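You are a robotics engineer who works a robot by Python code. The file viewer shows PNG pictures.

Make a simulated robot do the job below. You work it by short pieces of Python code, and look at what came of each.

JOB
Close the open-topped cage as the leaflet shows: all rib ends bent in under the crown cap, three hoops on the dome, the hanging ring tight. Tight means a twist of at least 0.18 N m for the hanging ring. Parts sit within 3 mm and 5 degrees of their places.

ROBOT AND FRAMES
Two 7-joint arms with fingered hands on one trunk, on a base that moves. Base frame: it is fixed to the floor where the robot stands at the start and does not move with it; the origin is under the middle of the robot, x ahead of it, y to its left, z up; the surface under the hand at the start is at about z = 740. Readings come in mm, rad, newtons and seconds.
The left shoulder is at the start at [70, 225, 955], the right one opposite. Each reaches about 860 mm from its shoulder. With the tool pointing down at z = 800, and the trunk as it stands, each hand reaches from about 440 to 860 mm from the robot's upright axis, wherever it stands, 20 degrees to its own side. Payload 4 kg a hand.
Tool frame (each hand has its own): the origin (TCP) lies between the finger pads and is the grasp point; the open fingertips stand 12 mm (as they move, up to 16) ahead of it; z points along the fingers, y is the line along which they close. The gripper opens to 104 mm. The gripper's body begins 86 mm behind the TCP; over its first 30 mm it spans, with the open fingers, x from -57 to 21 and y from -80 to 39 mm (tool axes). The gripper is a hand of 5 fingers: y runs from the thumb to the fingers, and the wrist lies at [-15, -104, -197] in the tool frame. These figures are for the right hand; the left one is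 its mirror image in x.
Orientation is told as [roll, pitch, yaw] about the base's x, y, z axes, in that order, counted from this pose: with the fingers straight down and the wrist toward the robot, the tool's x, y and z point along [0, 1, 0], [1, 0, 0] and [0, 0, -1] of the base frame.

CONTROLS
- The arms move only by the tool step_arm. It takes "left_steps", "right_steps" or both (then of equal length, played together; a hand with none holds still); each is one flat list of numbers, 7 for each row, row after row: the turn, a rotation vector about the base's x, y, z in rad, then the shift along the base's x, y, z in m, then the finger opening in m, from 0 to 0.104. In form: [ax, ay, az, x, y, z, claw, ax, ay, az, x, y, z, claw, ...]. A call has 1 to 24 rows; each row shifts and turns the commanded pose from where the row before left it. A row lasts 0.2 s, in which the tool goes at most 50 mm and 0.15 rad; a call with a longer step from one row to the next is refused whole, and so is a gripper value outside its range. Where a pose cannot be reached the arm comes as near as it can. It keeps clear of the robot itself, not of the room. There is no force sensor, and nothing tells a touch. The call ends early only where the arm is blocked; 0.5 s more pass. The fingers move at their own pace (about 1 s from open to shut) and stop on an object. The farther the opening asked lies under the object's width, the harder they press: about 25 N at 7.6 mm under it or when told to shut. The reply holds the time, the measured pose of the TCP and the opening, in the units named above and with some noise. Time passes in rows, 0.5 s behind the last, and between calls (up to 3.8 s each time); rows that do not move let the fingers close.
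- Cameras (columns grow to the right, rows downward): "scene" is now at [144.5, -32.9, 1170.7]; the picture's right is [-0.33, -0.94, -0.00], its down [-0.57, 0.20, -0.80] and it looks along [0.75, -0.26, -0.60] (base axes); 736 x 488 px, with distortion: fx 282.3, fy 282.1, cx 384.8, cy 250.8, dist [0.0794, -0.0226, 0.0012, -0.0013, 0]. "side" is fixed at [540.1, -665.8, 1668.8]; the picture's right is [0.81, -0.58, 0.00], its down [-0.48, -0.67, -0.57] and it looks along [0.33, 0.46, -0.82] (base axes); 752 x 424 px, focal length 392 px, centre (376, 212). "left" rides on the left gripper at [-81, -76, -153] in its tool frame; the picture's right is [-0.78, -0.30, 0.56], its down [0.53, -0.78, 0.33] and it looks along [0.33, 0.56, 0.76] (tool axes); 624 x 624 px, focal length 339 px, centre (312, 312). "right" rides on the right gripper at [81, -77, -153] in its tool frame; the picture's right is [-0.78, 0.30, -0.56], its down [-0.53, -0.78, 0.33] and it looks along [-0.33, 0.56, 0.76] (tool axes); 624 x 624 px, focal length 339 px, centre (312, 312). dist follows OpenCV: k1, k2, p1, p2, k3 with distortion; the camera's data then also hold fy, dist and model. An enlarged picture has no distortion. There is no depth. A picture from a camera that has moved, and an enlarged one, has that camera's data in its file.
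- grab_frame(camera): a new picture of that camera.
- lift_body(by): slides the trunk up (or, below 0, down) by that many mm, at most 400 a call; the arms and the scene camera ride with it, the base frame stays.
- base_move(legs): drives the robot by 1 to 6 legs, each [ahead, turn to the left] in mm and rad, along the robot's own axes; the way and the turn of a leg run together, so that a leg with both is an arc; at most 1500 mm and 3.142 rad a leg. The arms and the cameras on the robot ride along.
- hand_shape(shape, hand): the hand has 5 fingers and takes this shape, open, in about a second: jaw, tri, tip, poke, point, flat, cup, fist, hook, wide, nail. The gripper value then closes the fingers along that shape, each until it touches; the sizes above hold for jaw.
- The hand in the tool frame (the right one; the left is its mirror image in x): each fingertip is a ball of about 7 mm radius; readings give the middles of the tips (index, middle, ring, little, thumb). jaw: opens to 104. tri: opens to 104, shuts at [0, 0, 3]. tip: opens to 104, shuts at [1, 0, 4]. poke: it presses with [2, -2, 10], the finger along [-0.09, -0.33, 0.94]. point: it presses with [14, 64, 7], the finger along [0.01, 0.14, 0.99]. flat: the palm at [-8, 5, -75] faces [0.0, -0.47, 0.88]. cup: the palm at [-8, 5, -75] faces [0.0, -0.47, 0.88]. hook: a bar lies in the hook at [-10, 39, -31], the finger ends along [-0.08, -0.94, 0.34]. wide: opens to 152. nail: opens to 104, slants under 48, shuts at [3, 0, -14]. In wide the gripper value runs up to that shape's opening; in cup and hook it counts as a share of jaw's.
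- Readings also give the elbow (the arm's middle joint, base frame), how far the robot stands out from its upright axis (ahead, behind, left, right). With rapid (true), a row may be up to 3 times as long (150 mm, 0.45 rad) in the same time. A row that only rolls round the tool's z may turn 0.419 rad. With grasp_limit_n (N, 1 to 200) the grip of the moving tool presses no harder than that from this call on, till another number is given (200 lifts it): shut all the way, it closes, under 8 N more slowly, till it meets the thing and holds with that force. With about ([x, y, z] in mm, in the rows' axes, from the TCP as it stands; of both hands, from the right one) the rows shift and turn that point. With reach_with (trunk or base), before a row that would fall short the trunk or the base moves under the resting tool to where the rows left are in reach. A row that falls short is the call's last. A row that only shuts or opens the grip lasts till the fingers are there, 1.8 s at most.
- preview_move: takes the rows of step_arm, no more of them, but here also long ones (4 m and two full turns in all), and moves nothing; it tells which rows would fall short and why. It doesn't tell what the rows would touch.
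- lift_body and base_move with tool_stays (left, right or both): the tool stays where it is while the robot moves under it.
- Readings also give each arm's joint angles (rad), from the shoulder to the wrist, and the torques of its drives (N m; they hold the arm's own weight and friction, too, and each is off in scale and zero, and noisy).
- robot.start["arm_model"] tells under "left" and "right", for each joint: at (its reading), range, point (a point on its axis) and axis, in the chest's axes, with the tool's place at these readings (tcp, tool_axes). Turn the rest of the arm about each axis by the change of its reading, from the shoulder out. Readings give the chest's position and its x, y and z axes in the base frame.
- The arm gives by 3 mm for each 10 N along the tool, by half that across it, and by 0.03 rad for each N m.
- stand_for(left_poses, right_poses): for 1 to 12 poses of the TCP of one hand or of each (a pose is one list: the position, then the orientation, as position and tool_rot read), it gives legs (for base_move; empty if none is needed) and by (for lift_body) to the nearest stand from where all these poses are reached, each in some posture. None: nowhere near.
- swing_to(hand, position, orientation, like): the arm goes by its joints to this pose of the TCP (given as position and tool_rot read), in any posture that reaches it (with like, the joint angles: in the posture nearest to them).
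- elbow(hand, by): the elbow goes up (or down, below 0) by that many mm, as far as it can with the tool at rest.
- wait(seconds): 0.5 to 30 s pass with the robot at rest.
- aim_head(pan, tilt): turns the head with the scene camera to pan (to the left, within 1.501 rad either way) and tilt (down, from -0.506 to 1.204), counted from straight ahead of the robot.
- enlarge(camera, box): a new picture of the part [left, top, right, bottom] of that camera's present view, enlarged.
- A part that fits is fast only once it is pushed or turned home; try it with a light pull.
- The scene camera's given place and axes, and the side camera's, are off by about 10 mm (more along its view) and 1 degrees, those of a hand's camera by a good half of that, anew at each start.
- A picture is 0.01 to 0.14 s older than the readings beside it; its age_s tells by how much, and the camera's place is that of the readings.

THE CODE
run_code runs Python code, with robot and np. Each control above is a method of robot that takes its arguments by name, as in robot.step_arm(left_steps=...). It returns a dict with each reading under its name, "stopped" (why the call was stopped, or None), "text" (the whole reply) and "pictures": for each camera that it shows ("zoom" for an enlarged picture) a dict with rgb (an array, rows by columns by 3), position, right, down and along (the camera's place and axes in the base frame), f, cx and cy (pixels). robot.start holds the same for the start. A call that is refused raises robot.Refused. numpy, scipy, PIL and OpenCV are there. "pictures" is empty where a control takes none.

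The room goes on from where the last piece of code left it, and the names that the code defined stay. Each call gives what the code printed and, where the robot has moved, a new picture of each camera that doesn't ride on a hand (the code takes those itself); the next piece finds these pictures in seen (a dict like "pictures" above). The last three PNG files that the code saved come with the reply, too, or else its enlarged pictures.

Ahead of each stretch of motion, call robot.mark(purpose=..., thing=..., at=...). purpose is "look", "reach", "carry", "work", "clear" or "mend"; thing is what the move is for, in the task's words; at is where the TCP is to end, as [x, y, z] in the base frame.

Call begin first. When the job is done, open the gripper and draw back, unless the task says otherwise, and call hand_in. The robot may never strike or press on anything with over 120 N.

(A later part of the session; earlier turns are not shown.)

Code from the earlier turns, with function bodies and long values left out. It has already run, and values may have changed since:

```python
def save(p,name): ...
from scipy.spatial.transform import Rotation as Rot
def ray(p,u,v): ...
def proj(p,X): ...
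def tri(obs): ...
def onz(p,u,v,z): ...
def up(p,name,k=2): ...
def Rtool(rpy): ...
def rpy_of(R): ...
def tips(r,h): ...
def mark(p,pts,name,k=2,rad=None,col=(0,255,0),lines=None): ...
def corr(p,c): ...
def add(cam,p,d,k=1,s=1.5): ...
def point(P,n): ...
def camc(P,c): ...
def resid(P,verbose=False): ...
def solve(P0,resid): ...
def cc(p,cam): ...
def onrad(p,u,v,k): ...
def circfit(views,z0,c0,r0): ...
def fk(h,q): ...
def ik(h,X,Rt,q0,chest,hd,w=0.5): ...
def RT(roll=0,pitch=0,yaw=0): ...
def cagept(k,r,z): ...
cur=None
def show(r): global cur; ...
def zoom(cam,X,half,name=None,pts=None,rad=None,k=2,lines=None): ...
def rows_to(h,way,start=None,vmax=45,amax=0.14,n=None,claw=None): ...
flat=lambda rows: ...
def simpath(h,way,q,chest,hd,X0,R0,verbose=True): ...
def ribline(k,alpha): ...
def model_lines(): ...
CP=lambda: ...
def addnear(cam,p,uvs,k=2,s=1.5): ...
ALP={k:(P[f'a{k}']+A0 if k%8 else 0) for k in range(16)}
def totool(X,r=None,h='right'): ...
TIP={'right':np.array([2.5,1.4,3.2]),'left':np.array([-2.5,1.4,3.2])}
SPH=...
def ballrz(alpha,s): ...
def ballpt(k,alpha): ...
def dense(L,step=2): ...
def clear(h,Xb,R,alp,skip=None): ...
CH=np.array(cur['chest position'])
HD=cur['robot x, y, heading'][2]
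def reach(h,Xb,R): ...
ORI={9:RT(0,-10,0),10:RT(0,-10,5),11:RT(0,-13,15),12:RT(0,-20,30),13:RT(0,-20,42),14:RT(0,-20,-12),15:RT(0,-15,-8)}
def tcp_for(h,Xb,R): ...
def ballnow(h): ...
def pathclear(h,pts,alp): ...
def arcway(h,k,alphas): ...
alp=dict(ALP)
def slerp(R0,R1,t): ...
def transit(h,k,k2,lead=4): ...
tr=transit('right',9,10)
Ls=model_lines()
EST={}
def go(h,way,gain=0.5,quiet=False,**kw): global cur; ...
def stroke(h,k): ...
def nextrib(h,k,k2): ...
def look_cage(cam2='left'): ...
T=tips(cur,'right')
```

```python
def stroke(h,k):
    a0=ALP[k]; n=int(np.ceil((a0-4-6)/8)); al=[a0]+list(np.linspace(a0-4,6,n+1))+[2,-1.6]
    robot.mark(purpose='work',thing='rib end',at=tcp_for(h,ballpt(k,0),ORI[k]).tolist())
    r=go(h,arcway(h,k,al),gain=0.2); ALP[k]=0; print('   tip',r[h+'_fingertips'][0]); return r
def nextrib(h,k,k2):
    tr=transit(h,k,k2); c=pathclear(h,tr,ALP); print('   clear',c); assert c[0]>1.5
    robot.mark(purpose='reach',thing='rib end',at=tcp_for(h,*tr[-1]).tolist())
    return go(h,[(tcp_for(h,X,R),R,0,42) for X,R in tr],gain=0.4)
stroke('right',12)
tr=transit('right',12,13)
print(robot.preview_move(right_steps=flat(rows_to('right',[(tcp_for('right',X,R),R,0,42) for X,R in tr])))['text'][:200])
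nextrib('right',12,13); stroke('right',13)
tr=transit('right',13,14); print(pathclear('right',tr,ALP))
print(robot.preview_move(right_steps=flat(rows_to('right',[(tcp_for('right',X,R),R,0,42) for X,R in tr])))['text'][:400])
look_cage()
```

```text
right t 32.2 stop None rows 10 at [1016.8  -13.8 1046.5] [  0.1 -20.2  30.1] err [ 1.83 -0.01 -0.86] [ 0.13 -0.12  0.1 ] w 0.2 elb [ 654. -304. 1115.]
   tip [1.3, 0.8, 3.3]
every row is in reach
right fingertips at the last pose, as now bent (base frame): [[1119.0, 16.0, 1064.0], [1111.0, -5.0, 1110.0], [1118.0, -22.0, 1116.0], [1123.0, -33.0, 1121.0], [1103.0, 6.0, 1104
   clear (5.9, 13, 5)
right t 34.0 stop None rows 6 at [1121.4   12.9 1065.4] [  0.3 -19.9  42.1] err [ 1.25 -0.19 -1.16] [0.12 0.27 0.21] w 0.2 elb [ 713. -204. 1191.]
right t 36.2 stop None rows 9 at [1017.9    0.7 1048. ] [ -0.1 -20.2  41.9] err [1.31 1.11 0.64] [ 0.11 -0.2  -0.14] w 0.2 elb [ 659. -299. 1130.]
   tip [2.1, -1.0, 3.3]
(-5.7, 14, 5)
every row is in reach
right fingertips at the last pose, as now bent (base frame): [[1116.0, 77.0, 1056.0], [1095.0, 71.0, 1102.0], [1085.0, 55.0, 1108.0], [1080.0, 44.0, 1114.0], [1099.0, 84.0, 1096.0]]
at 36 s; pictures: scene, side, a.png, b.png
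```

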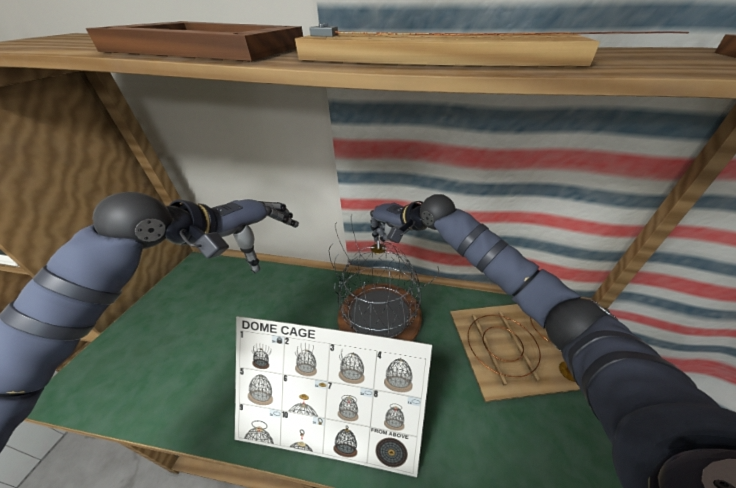

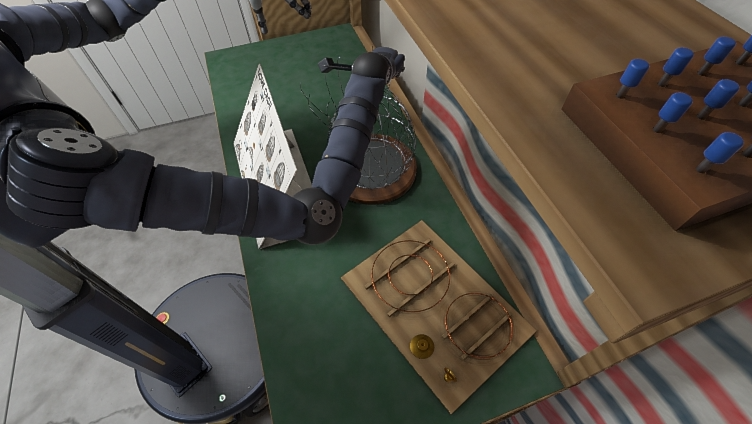

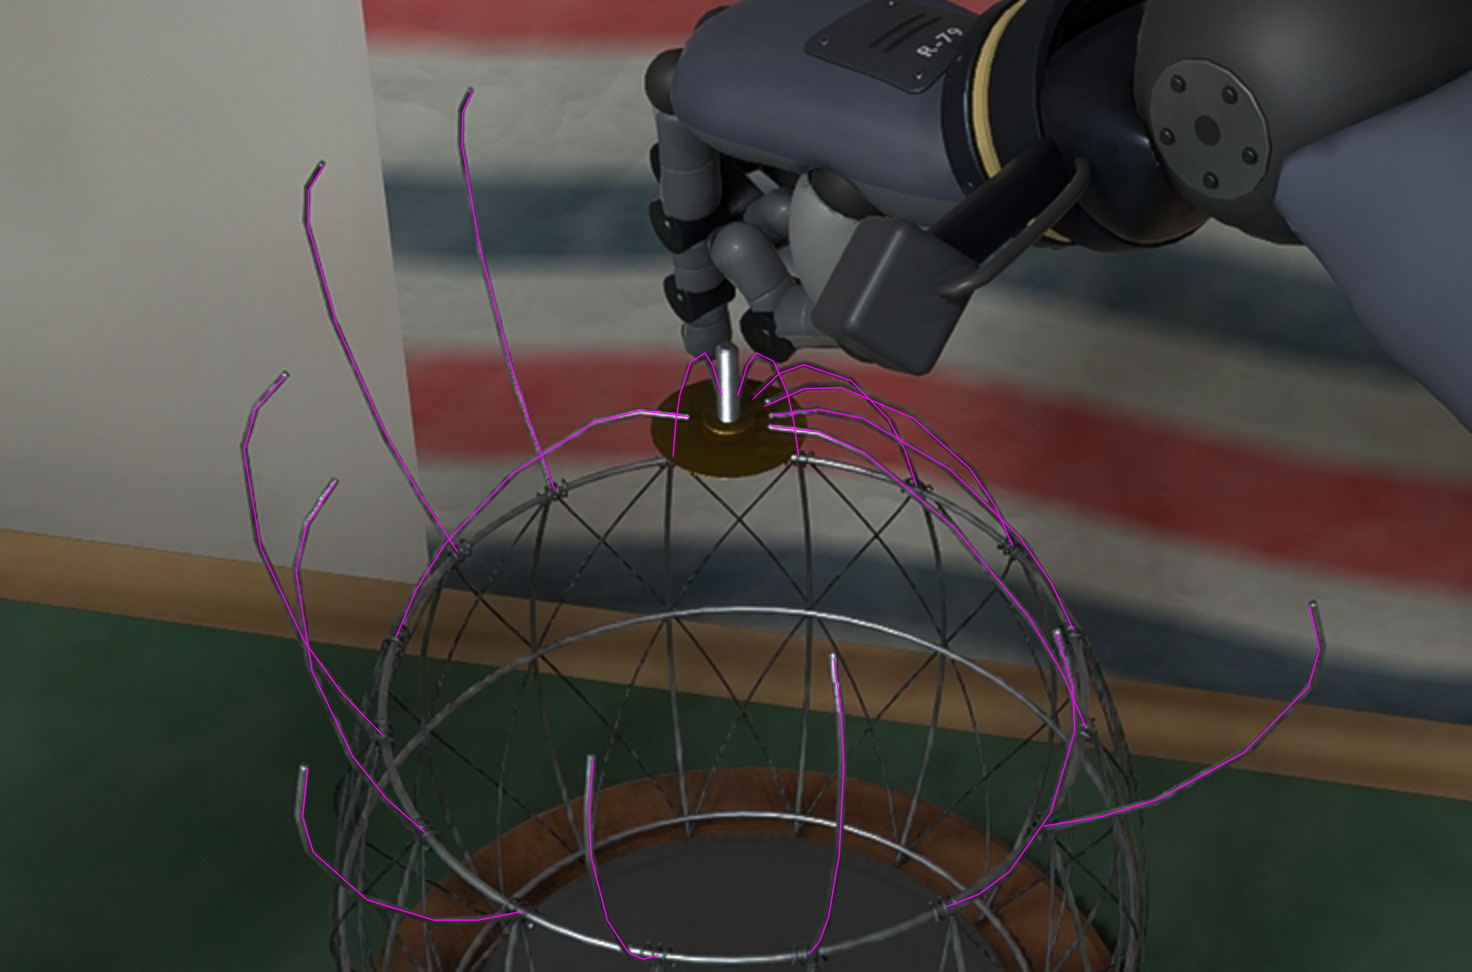

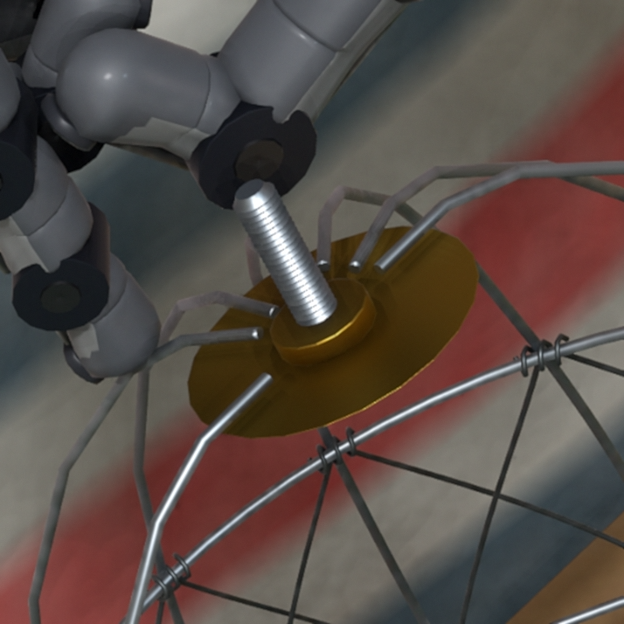

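```python
ORI[14]=RT(0,-18,-13)
tr=[(cagept(13,52,1070),slerp(ORI[13],ORI[14],.12)),(cagept(13.6,110,1093),slerp(ORI[13],ORI[14],.6)),(cagept(14,148,1086),slerp(ORI[13],ORI[14],.95)),(ballpt(14,ALP[14]+4),ORI[14])]
c=pathclear('right',tr,ALP); print(c,reach('right',*tr[-1]),reach('right',*tr[-2]))
way=[(tcp_for('right',X,R),R,0,42) for X,R in tr]
pv=robot.preview_move(right_steps=flat(rows_to('right',way)))['text']; print(pv[:200])
if c[0]>1.5 and pv.startswith('every'):
    robot.mark(purpose='reach',thing='rib end',at=way[-1][0].tolist())
    cur=robot.hand_shape(shape='poke',hand='left')
    go('right',way,gain=0.4); stroke('right',14)
    print(cur['left_fingertips'])
    look_cage()
```

```text
(3.8, 14, 9) 625.6910182572994 608.9831349506278
every row is in reach
right fingertips at the last pose, as now bent (base frame): [[1115.0, 77.0, 1056.0], [1096.0, 71.0, 1103.0], [1086.0, 56.0, 1109.0], [1081.0, 45.0, 1115.0], [1100.0, 84.0, 1097.
right t 40.3 stop None rows 9 at [1116.2   75.1 1059.8] [  0.2 -18.  -13. ] err [-0.02 -0.23 -0.21] [ 0.21 -0.04  0.06] w 0.2 elb [ 704.  -84. 1203.]
right t 42.7 stop None rows 10 at [1011.    13.7 1048.2] [  0.1 -18.2 -13.1] err [ 1.44 -0.24  0.76] [ 0.07 -0.18 -0.03] w 0.2 elb [ 678. -211. 1116.]
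   tip [1.6, 1.8, 3.2]
[[-4.2, -8.3, 0.3], [8.8, -3.5, -47.1], [25.0, -7.9, -54.2], [37.0, -7.3, -60.7], [-15.8, 7.6, -37.8]]
at 43 s; pictures: scene, side, a.png, b.png
```

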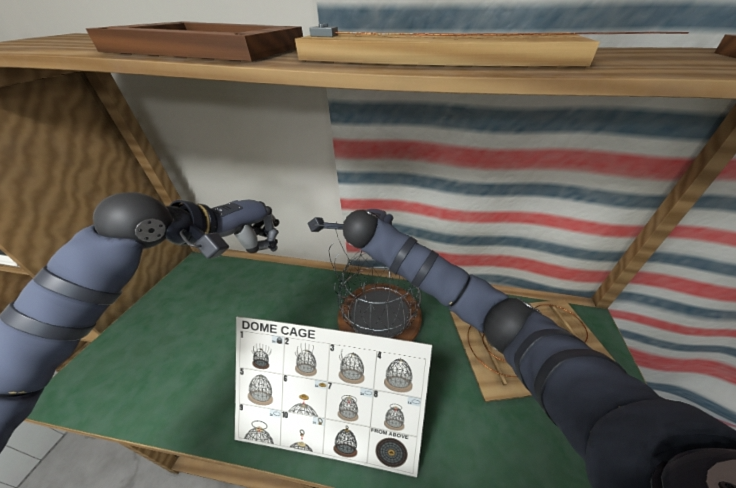

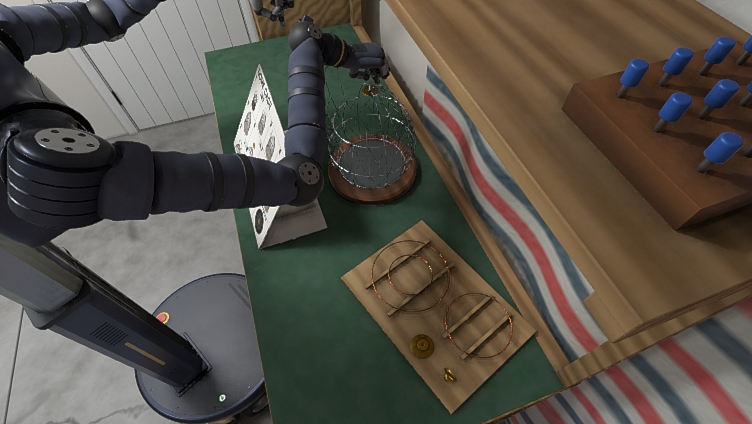

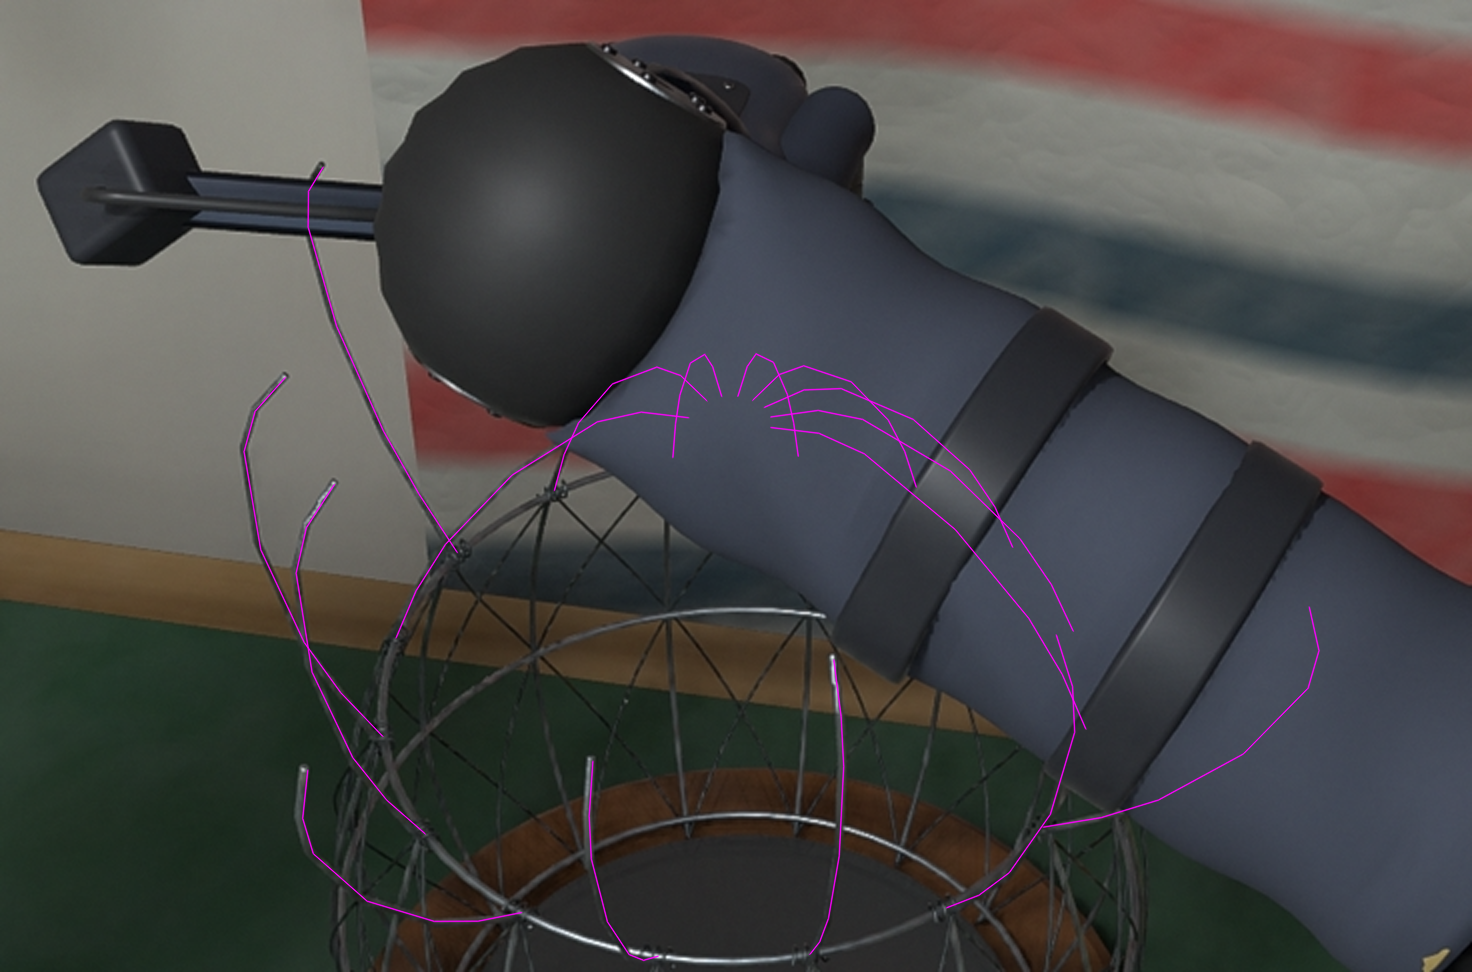

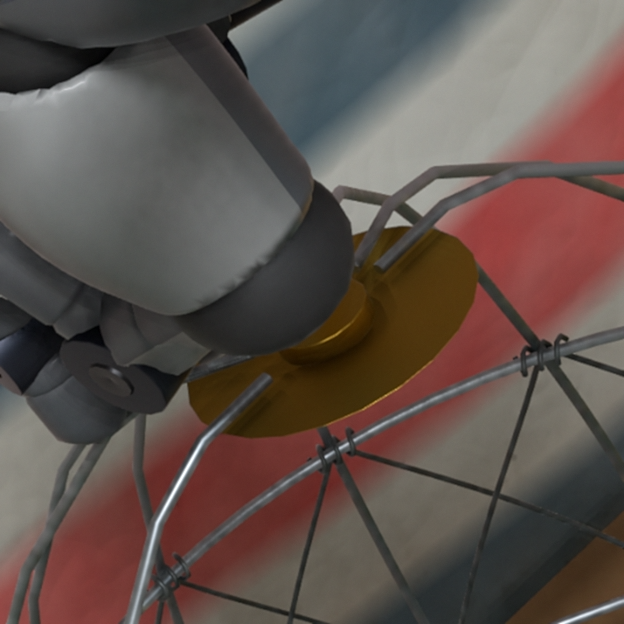

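```python
T=tips(cur,'left')
z1=zoom('scene',T[0]+[0,0,20],50,'a.png',T,7,k=1)
z2=zoom('left',T[0]+[0,0,15],50,'b.png',T,7,k=1)
r=robot.enlarge(camera='side',box=[235,0,315,45]); z3=r['pictures']['zoom']; mark(cc(z3,'side'),T,'c.png',rad=7,k=1)
```

```text
at 43 s; pictures: a.png, b.png, c.png
```

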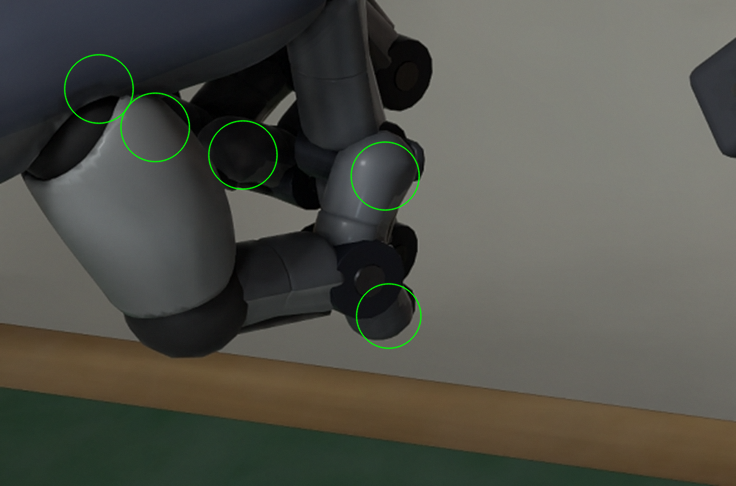

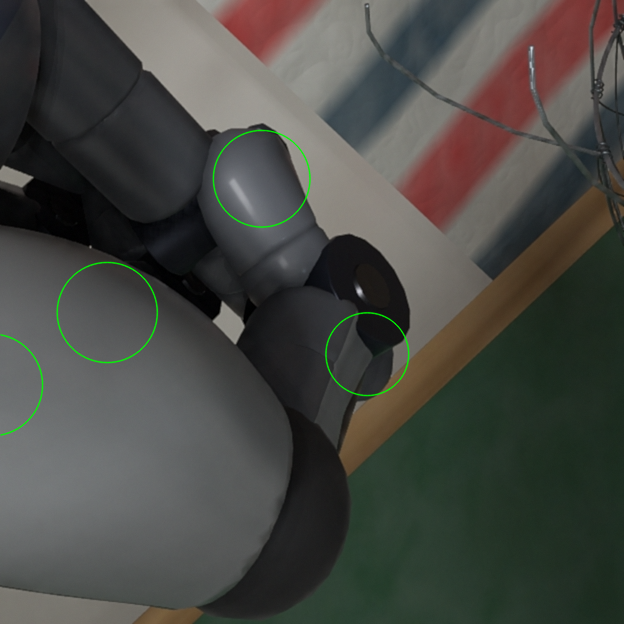

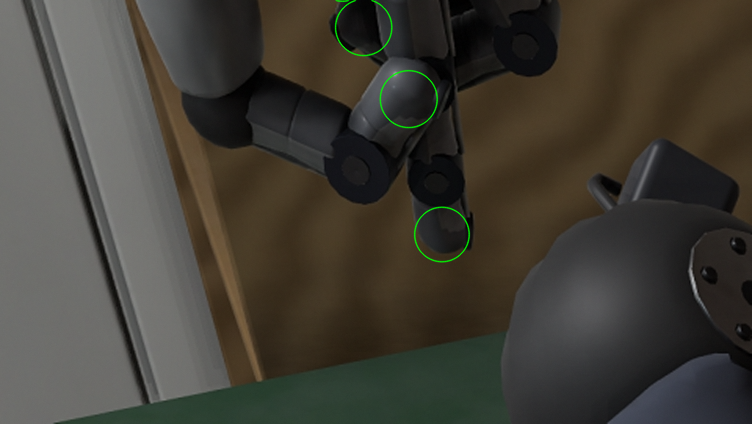

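```python
a=cc(z1,'scene');b=cc(z2,'left');c=cc(z3,'side')
X,e=tri([(a,381,306),(b,352,361),(c,441,225)]); print('idx',totool(X,h='left'),e)
X,e=tri([(a,370,278),(b,368,288),(c,354,170)]); print('thumbIP face',totool(X,h='left'),e)
X,e=tri([(a,186,312),(c,222,107)]); print('thumbMCP',totool(X,h='left'),e)
X,e=tri([(a,374,178),(b,252,178),(c,407,88)]); print('thumbtip',totool(X,h='left'),e)
o,d=ray(c,435,181); Rl=Rtool(cur['left_tool_rot']); o=totool(o,h='left'); d=Rl.T@d; print('idx DIP',o+d*(-11-o[0])/d[0])
o,d=ray(c,525,47); o=totool(o,h='left'); d=Rl.T@d; print('mid PIP',o+d*(2-o[0])/d[0])
print(cur['left_position'],cur['left_tool_rot'])
for i in range(5):
    p=robot.grab_frame(camera='left'); print(p['pictures']['left']['position'],p.get('left_position'),p.get('time'))
```

```text
idx [-1.73 -8.   -0.68] [0.7, 0.6, 0.2]
thumbIP face [-22.54 -11.65 -29.88] [0.4, 0.3, 0.2]
thumbMCP [-10.68 -38.77 -50.17] [0.1, 0.1]
thumbtip [-14.6    7.21 -39.01] [1.3, 0.6, 1.1]
idx DIP [-11.     0.56 -15.36]
mid PIP [  2.    34.2  -31.45]
[883.1, 212.3, 1149.9] [-0.003, -0.348, -0.61]
[ 733.9  217.5 1266.7] None None
[ 733.9  217.5 1266.7] None None
[ 733.9  217.5 1266.7] None None
[ 733.9  217.5 1266.7] None None
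[ 733.9  217.5 1266.7] None None
at 43 s; pictures: none, as the robot has not moved
```

```python
TIP['left']=np.array([-2.2,-8,-0.5])
SPHS={'right':SPH.copy(),'left':np.array([[-2.2,-8,-.5,7],[-2.5,0,-15,9],[-3,7,-25,8],[-4,14,-35,10],[-5,22,-55,10],[-14,-10,-26,10.5],[-12,-25,-38,10],[-10.7,-39,-50,12.5],[-15,7,-39,8],[10,8,-33,9],[11,33,-31,10],[10,20,-31,8],[27,0,-42,9],[29,24,-36,10],[41,-5,-47,9],[45,16,-41,10],[0,-45,-80,20]])}
def clear(h,Xb,R,alp,skip=None):
    S=SPHS[h]
    C=Xb+(S[:,:3]-TIP[h])@R.T; best=(99,None,None)
    for k in list(range(16))+['stud']:
        D,rad=(dense(np.array([cagept(0,0,1042),cagept(0,0,1067)])),3) if k=='stud' else (dense(ribline(k,alp[k])),1.2)
        d=np.linalg.norm(C[:,None]-D[None],axis=2).min(1)-S[:,3]-rad
        if k==skip: d[0]=99
        if d.min()<best[0]: best=(round(float(d.min()),1),k,int(d.argmin()))
    return best
alp=dict(ALP)
for k in [15,1,2,3,4,5,6,7]:
    h='left'
    for pit in (-10,-20,-30):
      line=[]
      for yaw in (-60,-45,-30,-15,0):
        R=RT(0,pit,yaw); cs=[]
        for a in np.linspace(ALP[k]+4,0,6):
            alp[k]=min(a,ALP[k]); cs.append(clear(h,ballpt(k,a),R,alp,k))
        m=min(cs,key=lambda c:c[0])
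        line.append(f"{yaw}:{m[0]}({m[1]},{m[2]})/{int(reach(h,ballpt(k,ALP[k]+5),R))}")
      print(k,pit,' '.join(line))
    alp[k]=0
```

```text
15 -10 -60:4.4(15,1)/721 -45:4.3(15,5)/693 -30:2.3(15,5)/670 -15:0.8(15,5)/657 0:1.0(15,5)/653
15 -20 -60:5.0(15,1)/709 -45:5.5(15,1)/674 -30:2.9(15,5)/647 -15:-0.1(15,5)/631 0:-2.0(15,5)/628
15 -30 -60:5.8(15,1)/702 -45:5.7(15,1)/662 -30:4.1(15,5)/631 -15:0.2(15,5)/612 0:-4.0(15,5)/609
1 -10 -60:3.3(1,1)/604 -45:3.9(1,1)/575 -30:4.8(1,1)/553 -15:5.7(1,1)/539 0:6.6(1,5)/536
1 -20 -60:5.4(1,1)/593 -45:5.6(1,1)/557 -30:6.0(1,1)/530 -15:6.4(1,1)/514 0:6.8(1,1)/511
1 -30 -60:3.7(2,7)/587 -45:-0.4(2,16)/546 -30:0.6(2,7)/514 -15:5.4(2,7)/496 0:7.0(2,6)/493
2 -10 -60:3.0(2,1)/552 -45:3.1(2,1)/524 -30:3.6(2,1)/503 -15:4.4(2,1)/490 0:5.2(2,1)/489
2 -20 -60:5.4(2,1)/540 -45:5.4(2,1)/506 -30:5.5(2,1)/480 -15:5.8(2,1)/465 0:6.1(2,1)/465
2 -30 -60:7.4(2,1)/534 -45:7.4(2,1)/494 -30:7.3(2,1)/464 -15:7.2(2,1)/448 0:7.1(2,1)/448
3 -10 -60:-0.8(3,1)/478 -45:-1.4(3,1)/451 -30:-1.5(3,1)/430 -15:-1.1(3,1)/420 0:-0.3(3,1)/420
3 -20 -60:1.6(3,1)/468 -45:1.3(3,1)/434 -30:1.2(3,1)/409 -15:1.3(3,1)/397 0:1.6(3,1)/399
3 -30 -60:3.9(3,1)/464 -45:3.9(3,1)/425 -30:3.8(3,1)/396 -15:3.7(3,1)/383 0:3.6(3,1)/386
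4 -10 -60:2.3(4,1)/469 -45:1.2(4,1)/444 -30:0.5(4,1)/429 -15:0.1(4,1)/424 0:0.3(4,1)/430
4 -20 -60:3.8(4,1)/454 -45:3.4(4,1)/425 -30:3.0(4,1)/406 -15:2.9(4,1)/401 0:2.9(4,1)/410
4 -30 -60:5.4(4,1)/447 -45:5.3(4,1)/412 -30:5.3(4,1)/391 -15:5.3(4,1)/386 0:5.2(4,1)/398
5 -10 -60:5.5(5,1)/500 -45:4.5(5,1)/479 -30:3.5(5,1)/467 -15:2.7(5,1)/466 0:2.2(5,1)/476
5 -20 -60:6.1(5,1)/482 -45:5.7(5,1)/456 -30:5.2(5,1)/442 -15:4.9(5,1)/442 0:4.7(5,1)/456
5 -30 -60:6.8(5,1)/471 -45:6.9(5,1)/441 -30:6.9(5,1)/425 -15:6.8(5,1)/426 0:6.8(5,1)/444
6 -10 -60:6.4(6,1)/534 -45:5.4(6,1)/515 -30:4.3(6,1)/506 -15:3.2(6,1)/508 0:2.3(6,1)/521
6 -20 -60:6.2(6,1)/514 -45:5.7(6,1)/491 -30:5.2(6,1)/481 -15:4.7(6,1)/485 0:4.3(6,1)/503
6 -30 -60:6.2(6,1)/501 -45:6.2(6,1)/475 -30:6.3(6,1)/464 -15:6.3(6,1)/470 0:6.3(6,1)/491
7 -10 -60:6.1(7,1)/589 -45:5.1(7,1)/573 -30:4.0(7,1)/567 -15:2.8(7,1)/572 0:1.5(7,1)/586
7 -20 -60:4.9(7,1)/569 -45:4.5(7,1)/549 -30:3.9(7,1)/543 -15:3.3(7,1)/550 0:2.7(7,1)/570
7 -30 -60:3.9(7,1)/555 -45:4.0(7,1)/533 -30:4.1(7,1)/526 -15:4.1(7,1)/535 0:4.2(7,1)/559
at 43 s; pictures: none, as the robot has not moved
```

```python
ORI[15]=RT(0,-30,-28); ORI[1]=RT(0,-22,-20); ORI[2]=RT(0,-28,-25)
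for k in range(3,8): ORI[k]=RT(0,-30,-30)
def start_of(h): return EST.get(h) or (np.array(cur[h+'_position'],float),Rtool(cur[h+'_tool_rot']))
def go2(wl,wr,lead_l=0,lead_r=0,gain=0.5,preview=False,**kw):
    global cur
    rl=rows_to('left',wl,start=start_of('left')); rr=rows_to('right',wr,start=start_of('right'))
    rl=[[0]*6+[rl[0][6]]]*lead_l+rl; rr=[[0]*6+[rr[0][6]]]*lead_r+rr
    n=max(len(rl),len(rr)); rl+=[[0]*6+[rl[-1][6]]]*(n-len(rl)); rr+=[[0]*6+[rr[-1][6]]]*(n-len(rr))
    if preview: return robot.preview_move(left_steps=flat(rl[:24]),right_steps=flat(rr[:24]))['text']
    for i in range(0,n,24):
        r=robot.step_arm(left_steps=flat(rl[i:i+24]),right_steps=flat(rr[i:i+24]),**kw)
        if r['stopped']: break
    cur=r
    for h,way in (('left',wl),('right',wr)):
        Xm=np.array(r[h+'_position'],float); Rm=Rtool(r[h+'_tool_rot']); X,R=np.array(way[-1][0],float),way[-1][1]
        g=1 if r['stopped'] else gain; EST[h]=(X+g*(Xm-X),slerp(R,Rm,g))
        print(h,'t',r['time'],'stop',r['stopped'],'rows',n,'at',Xm,np.degrees(r[h+'_tool_rot']).round(1),'err',Xm-X,np.degrees(Rot.from_matrix(Rm@R.T).as_rotvec()),'w',r[h+'_grip_width'],'elb',np.array(r[h+'_elbow']).round(),'q',np.array(r[h+'_joint angles']))
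    return r
Rl=Rtool(cur['left_tool_rot'])
tl=[(np.array([1010,190,1120.]),slerp(Rl,ORI[15],.6)),(cagept(15,152,1092),ORI[15]),(ballpt(15,ALP[15]+4),ORI[15])]
print(pathclear('left',[(ballnow('left'),Rl)]+tl,ALP))
wl=[(tcp_for('left',X,R),R,0,42) for X,R in tl]
RCAP=RT(0,0,-15)
wr=[([1020,10,1085],ORI[14],0,40),([985,-110,1110],slerp(ORI[14],RCAP,.2),0,48),([880,-340,1040],slerp(ORI[14],RCAP,.6),0,48),([775,-505,850],RCAP,0,48)]
print(pathclear('right',[(np.array(w[0],float),w[1]) for w in wr],ALP))
print(go2(wl,wr,lead_l=4,preview=True))
simpath('right',wr,np.array(cur['right_joint angles']),CH,HD,*start_of('right'));
```

```text
(4.1, 15, 5)
(28.3, 'stud', 5)
every row is in reach
left fingertips at the last pose, as now bent (base frame): [[1079.0, 124.0, 1057.0], [1068.0, 145.0, 1100.0], [1068.0, 163.0, 1105.0], [1071.0, 175.0, 1110.0], [1069.0, 116.0, 1098.0]]
right fingertips at the last pose, as now bent (base frame): [[776.0, -503.0, 846.0], [769.0, -511.0, 896.0], [761.0, -527.0, 904.0], [757.0, -538.0, 910.0], [772.0, -497.0, 890.0]]
[1020.   10. 1085.] 0.0 [ 1.02  0.3  -0.83  1.44  0.04 -1.54  1.05] elb [ 690. -205. 1132.] wr [ 860.   32. 1240.]
[ 985. -110. 1110.] 0.0 [ 0.92  0.6  -0.67  1.74  0.25 -1.62  0.95] elb [ 662. -304. 1132.] wr [ 835.  -90. 1275.]
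[ 880. -340. 1040.] 0.0 [ 0.13  1.39 -0.22  1.97  0.73 -1.1   1.04] elb [ 490. -491. 1230.] wr [ 752. -323. 1223.]
[ 775. -505.  850.] 0.0 [-0.07  1.62 -0.84  1.57  0.3  -0.24  1.67] elb [ 478. -500. 1291.] wr [ 670. -492. 1047.]
at 43 s; pictures: scene, side
```

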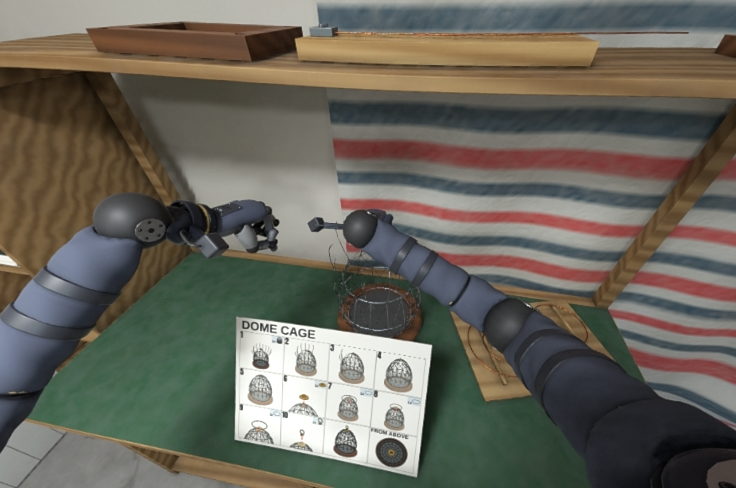

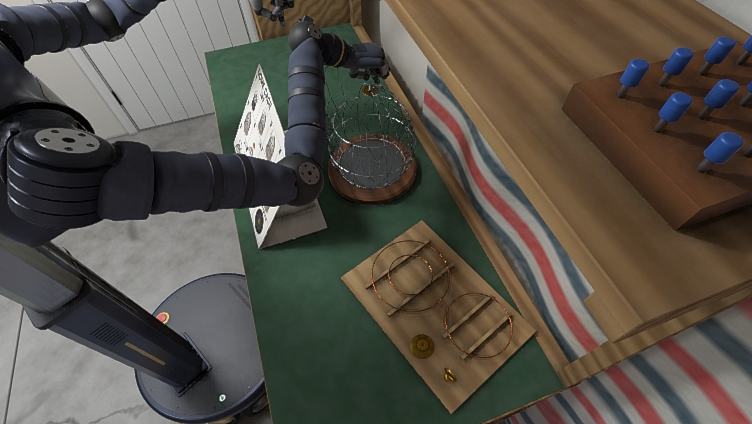

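```python
robot.mark(purpose='reach',thing='rib end (left hand), crown cap (right hand)',at=wl[-1][0].tolist())
go2(wl,wr,lead_l=4,gain=0.7)
Xb=ballnow('left'); print(cur['left_fingertips'])
zoom('scene',Xb,45,'a.png',[Xb],7,k=1,lines=[ribline(15,ALP[15])])
zoom('side',cagept(15,70,1050),90,'b.png',[Xb],7,k=2,lines=[ribline(15,ALP[15])])
zoom('left',Xb,45,'c.png',[Xb],7,k=1,lines=[ribline(15,ALP[15])]);
```

```text
left t 46.5 stop None rows 16 at [1087.8  124.2 1063.8] [  0.1 -30.  -28. ] err [0.69 0.51 3.74] [ 0.08 -0.07  0.1 ] w 0.0 elb [ 622.  296. 1185.] q [ 1.21 -0.04 -0.89  0.58  1.24 -0.48 -0.48]
right t 46.5 stop None rows 16 at [ 775.3 -503.3  849.4] [ -0.1  -0.1 -14.9] err [ 0.3  1.7 -0.6] [-0.08 -0.1   0.1 ] w 0.2 elb [ 478. -499. 1290.] q [-0.1   1.62 -0.82  1.58  0.28 -0.25  1.7 ]
[[-4.2, -8.3, 0.3], [8.8, -3.5, -47.1], [25.0, -7.9, -54.2], [37.0, -7.3, -60.7], [-15.8, 7.6, -37.8]]
at 47 s; pictures: scene, side, a.png, b.png, c.png
```

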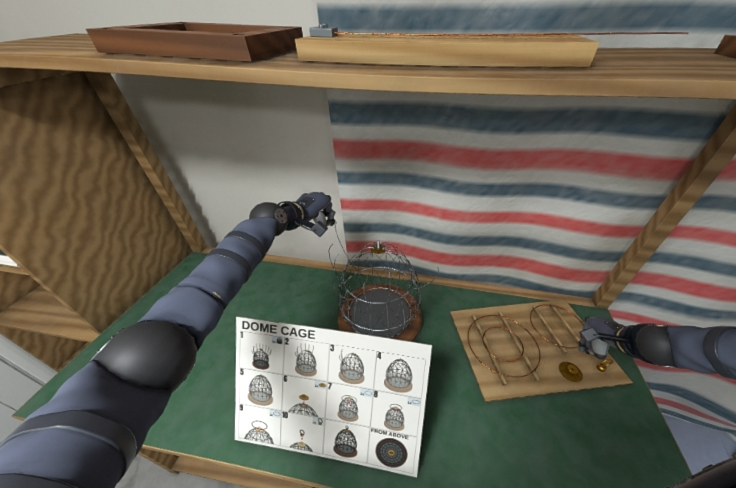

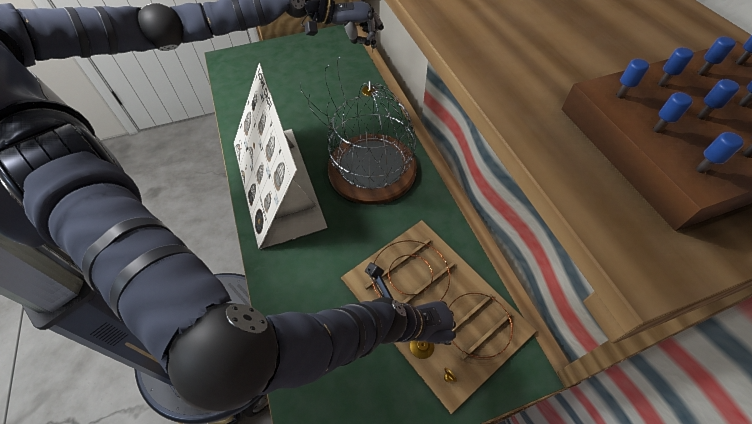

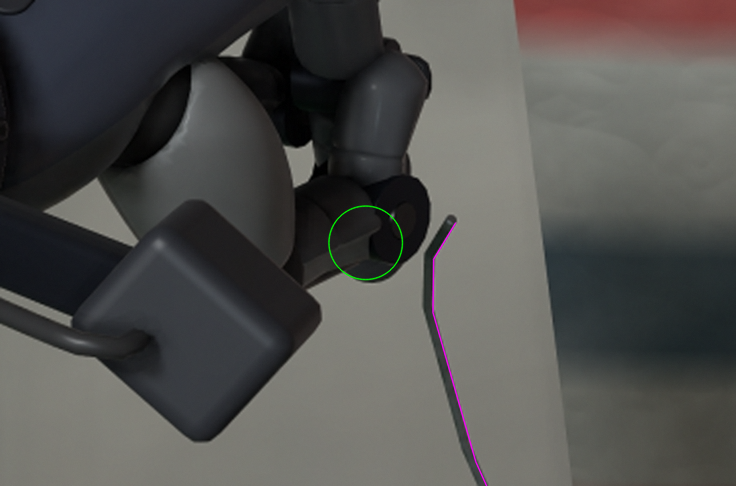

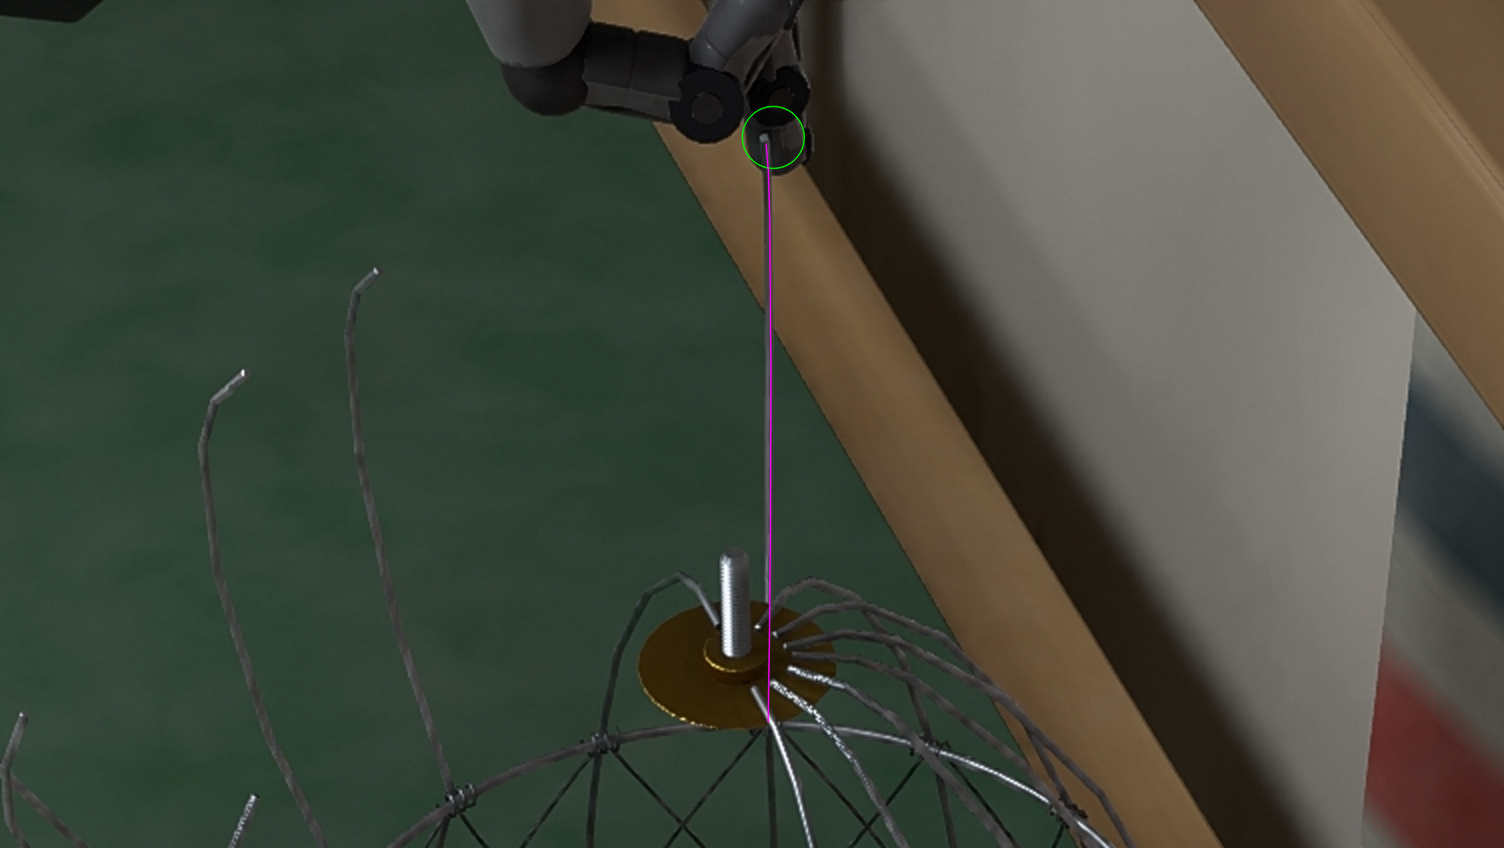

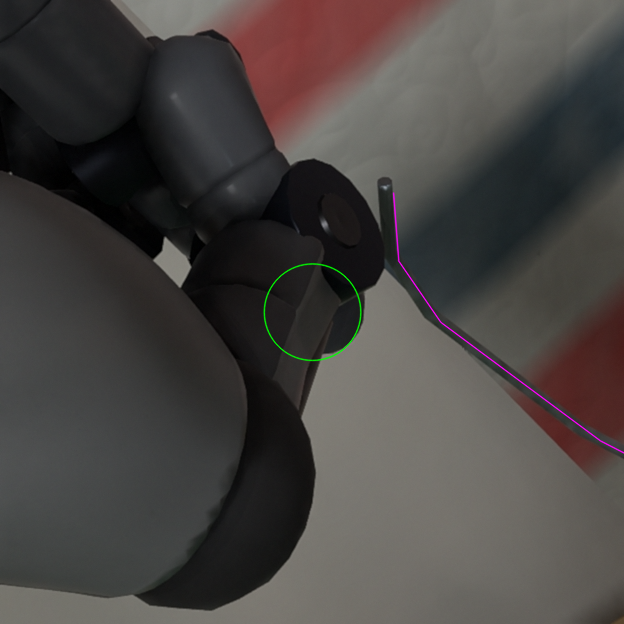

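```python
EST['left']=(EST['left'][0]+[0.9,-0.7,-0.5],EST['left'][1])
stroke('left',15)
tr=[(cagept(15.2,55,1068),slerp(ORI[15],ORI[1],.2)),(cagept(16.2,105,1085),slerp(ORI[15],ORI[1],.7)),(cagept(16.75,136,1078),ORI[1]),(ballpt(1,ALP[1]+4),ORI[1])]
c=pathclear('left',tr,ALP); print(c)
if c[0]>2:
    robot.mark(purpose='reach',thing='rib end',at=tcp_for('left',*tr[-1]).tolist())
    go('left',[(tcp_for('left',X,R),R,0,42) for X,R in tr],gain=0.4)
Xb=ballnow('left')
zoom('scene',cagept(1,60,1050),80,'a.png',[Xb],7,k=2,lines=model_lines())
zoom('side',cagept(1,60,1050),80,'b.png',[Xb],7,k=2,lines=[ribline(1,ALP[1])]);
```

```text
left t 49.0 stop None rows 10 at [1010.4   25.  1047.6] [  0. -30. -28.] err [-0.47  0.41 -0.79] [-0.01 -0.02  0.04] w 0.0 elb [ 597.  298. 1120.]
   tip [-3.3, -1.8, 1.9]
(7.1, 1, 0)
left t 50.7 stop None rows 5 at [ 971.3  136.7 1065.2] [  0.  -22.3 -20.2] err [-0.92  0.03 -1.17] [-0.1  -0.27 -0.23] w 0.0 elb [ 568.  381. 1122.]
at 51 s; pictures: scene, side, a.png, b.png
```

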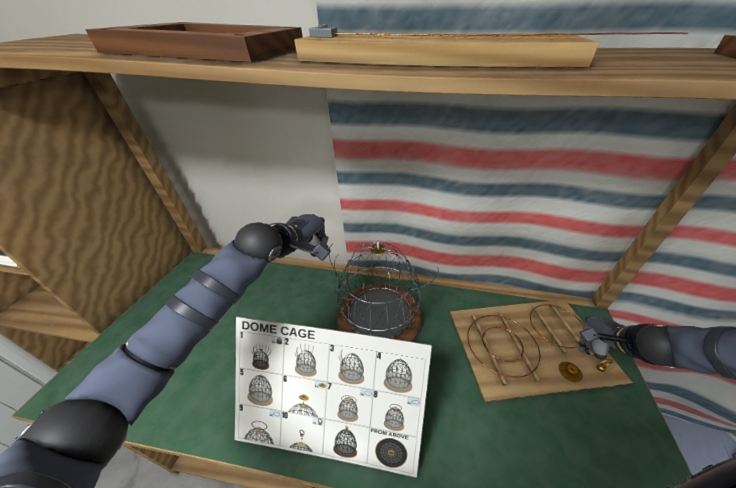

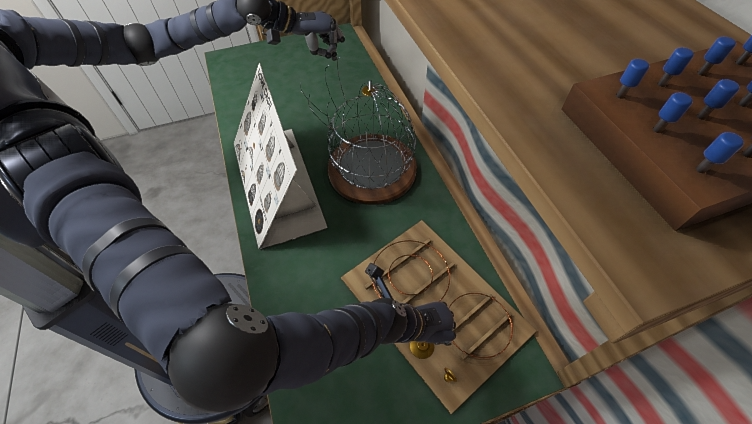

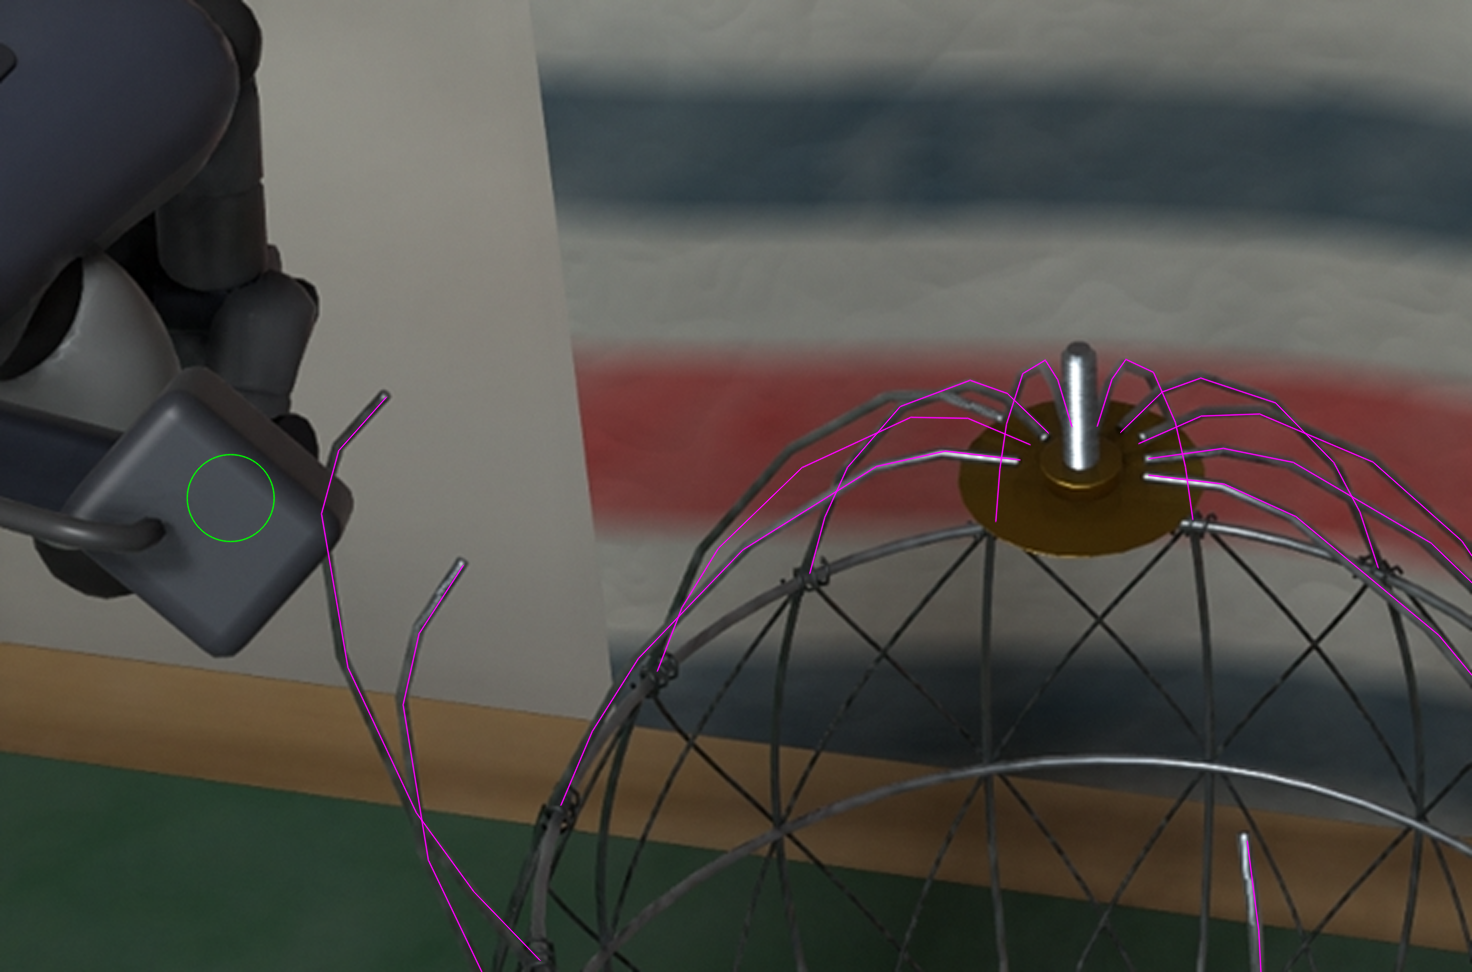

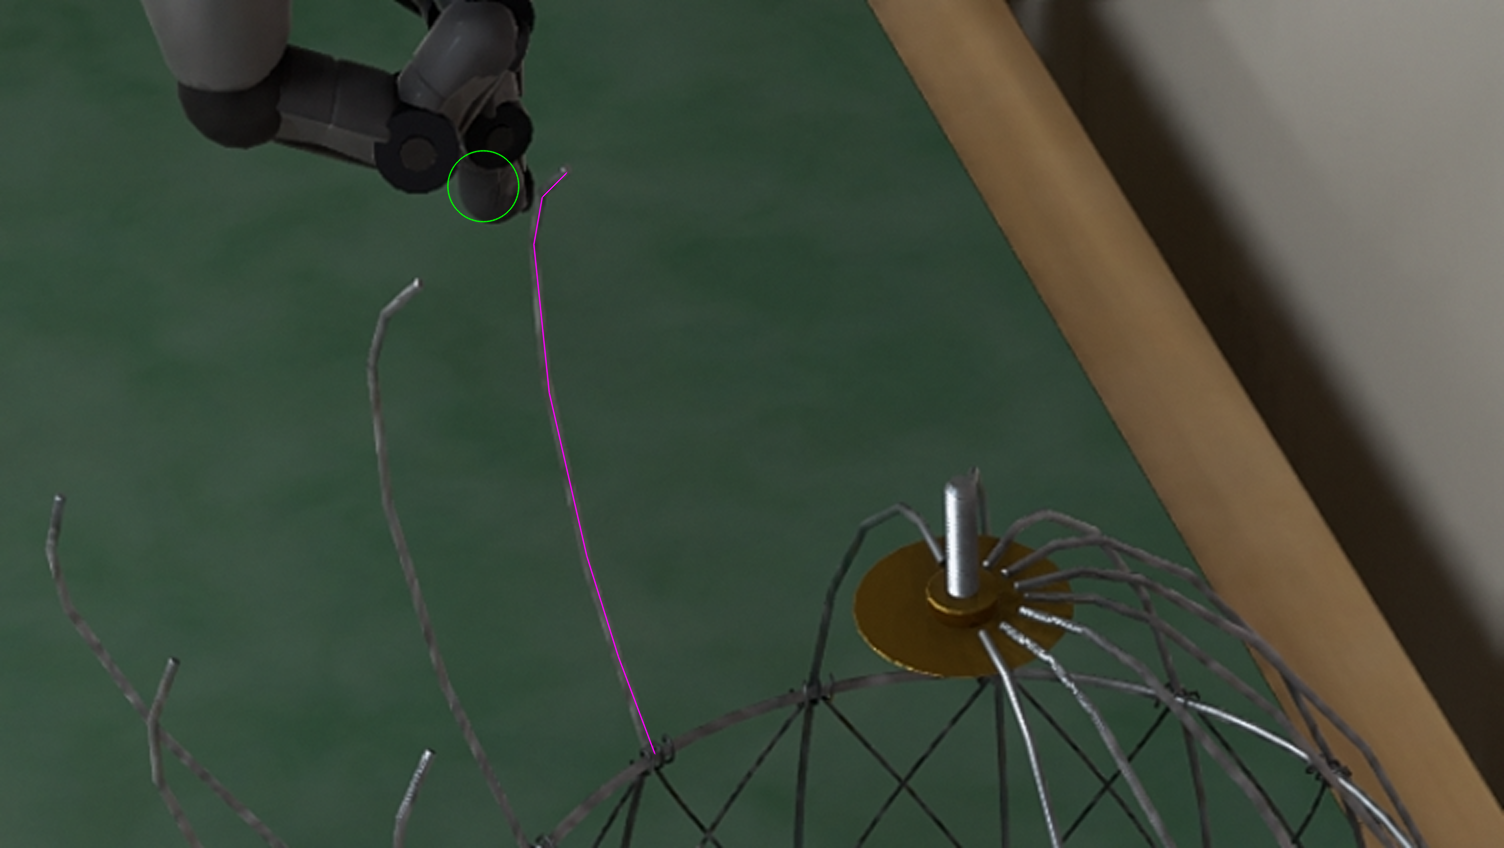

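```python
ALP[15]=3.2
Ro=ORI[1]; ORI[1]=RT(0,-20,-55); ORI[2]=RT(0,-22,-50); ORI[3]=RT(0,-27,-38); ORI[4]=RT(0,-25,-20); ORI[5]=RT(0,-22,0); ORI[6]=RT(0,-22,15); ORI[7]=RT(0,-25,22)
al=[ALP[1]+1,44,38,31,24,17,11,6,2,-1.6]; ts=[.22,.44,.66,.88,1,1,1,1,1,1]
way=[(tcp_for('left',ballpt(1,a),slerp(Ro,ORI[1],t)),slerp(Ro,ORI[1],t),0,45) for a,t in zip(al,ts)]
robot.mark(purpose='work',thing='rib end',at=way[-1][0].tolist())
r=go('left',way,gain=0.2); print(r['left_fingertips']); ALP[1]=0
T=tips(cur,'left')
zoom('scene',cagept(1,10,1050),45,'a.png',T[:1],7,k=1,lines=[ribline(k,0) for k in (15,0,1)])
zoom('side',cagept(1,10,1050),45,'b.png',T[:1],7,k=1,lines=[ribline(k,0) for k in (15,0,1)])
zoom('left',cagept(1,10,1050),45,'c.png',T[:1],7,k=1,lines=[ribline(k,0) for k in (15,0,1)]);
```

```text
left t 53.2 stop None rows 10 at [ 984.2   30.  1048. ] [ -0.2 -20.2 -54.7] err [0.07 2.13 0.91] [-0.26  0.08  0.2 ] w 0.0 elb [ 618.  295. 1167.]
[[-3.9, -5.4, 1.1], [8.8, -3.5, -47.1], [25.0, -7.9, -54.2], [37.0, -7.3, -60.7], [-16.7, 7.0, -35.6]]
at 53 s; pictures: scene, side, a.png, b.png, c.png
```

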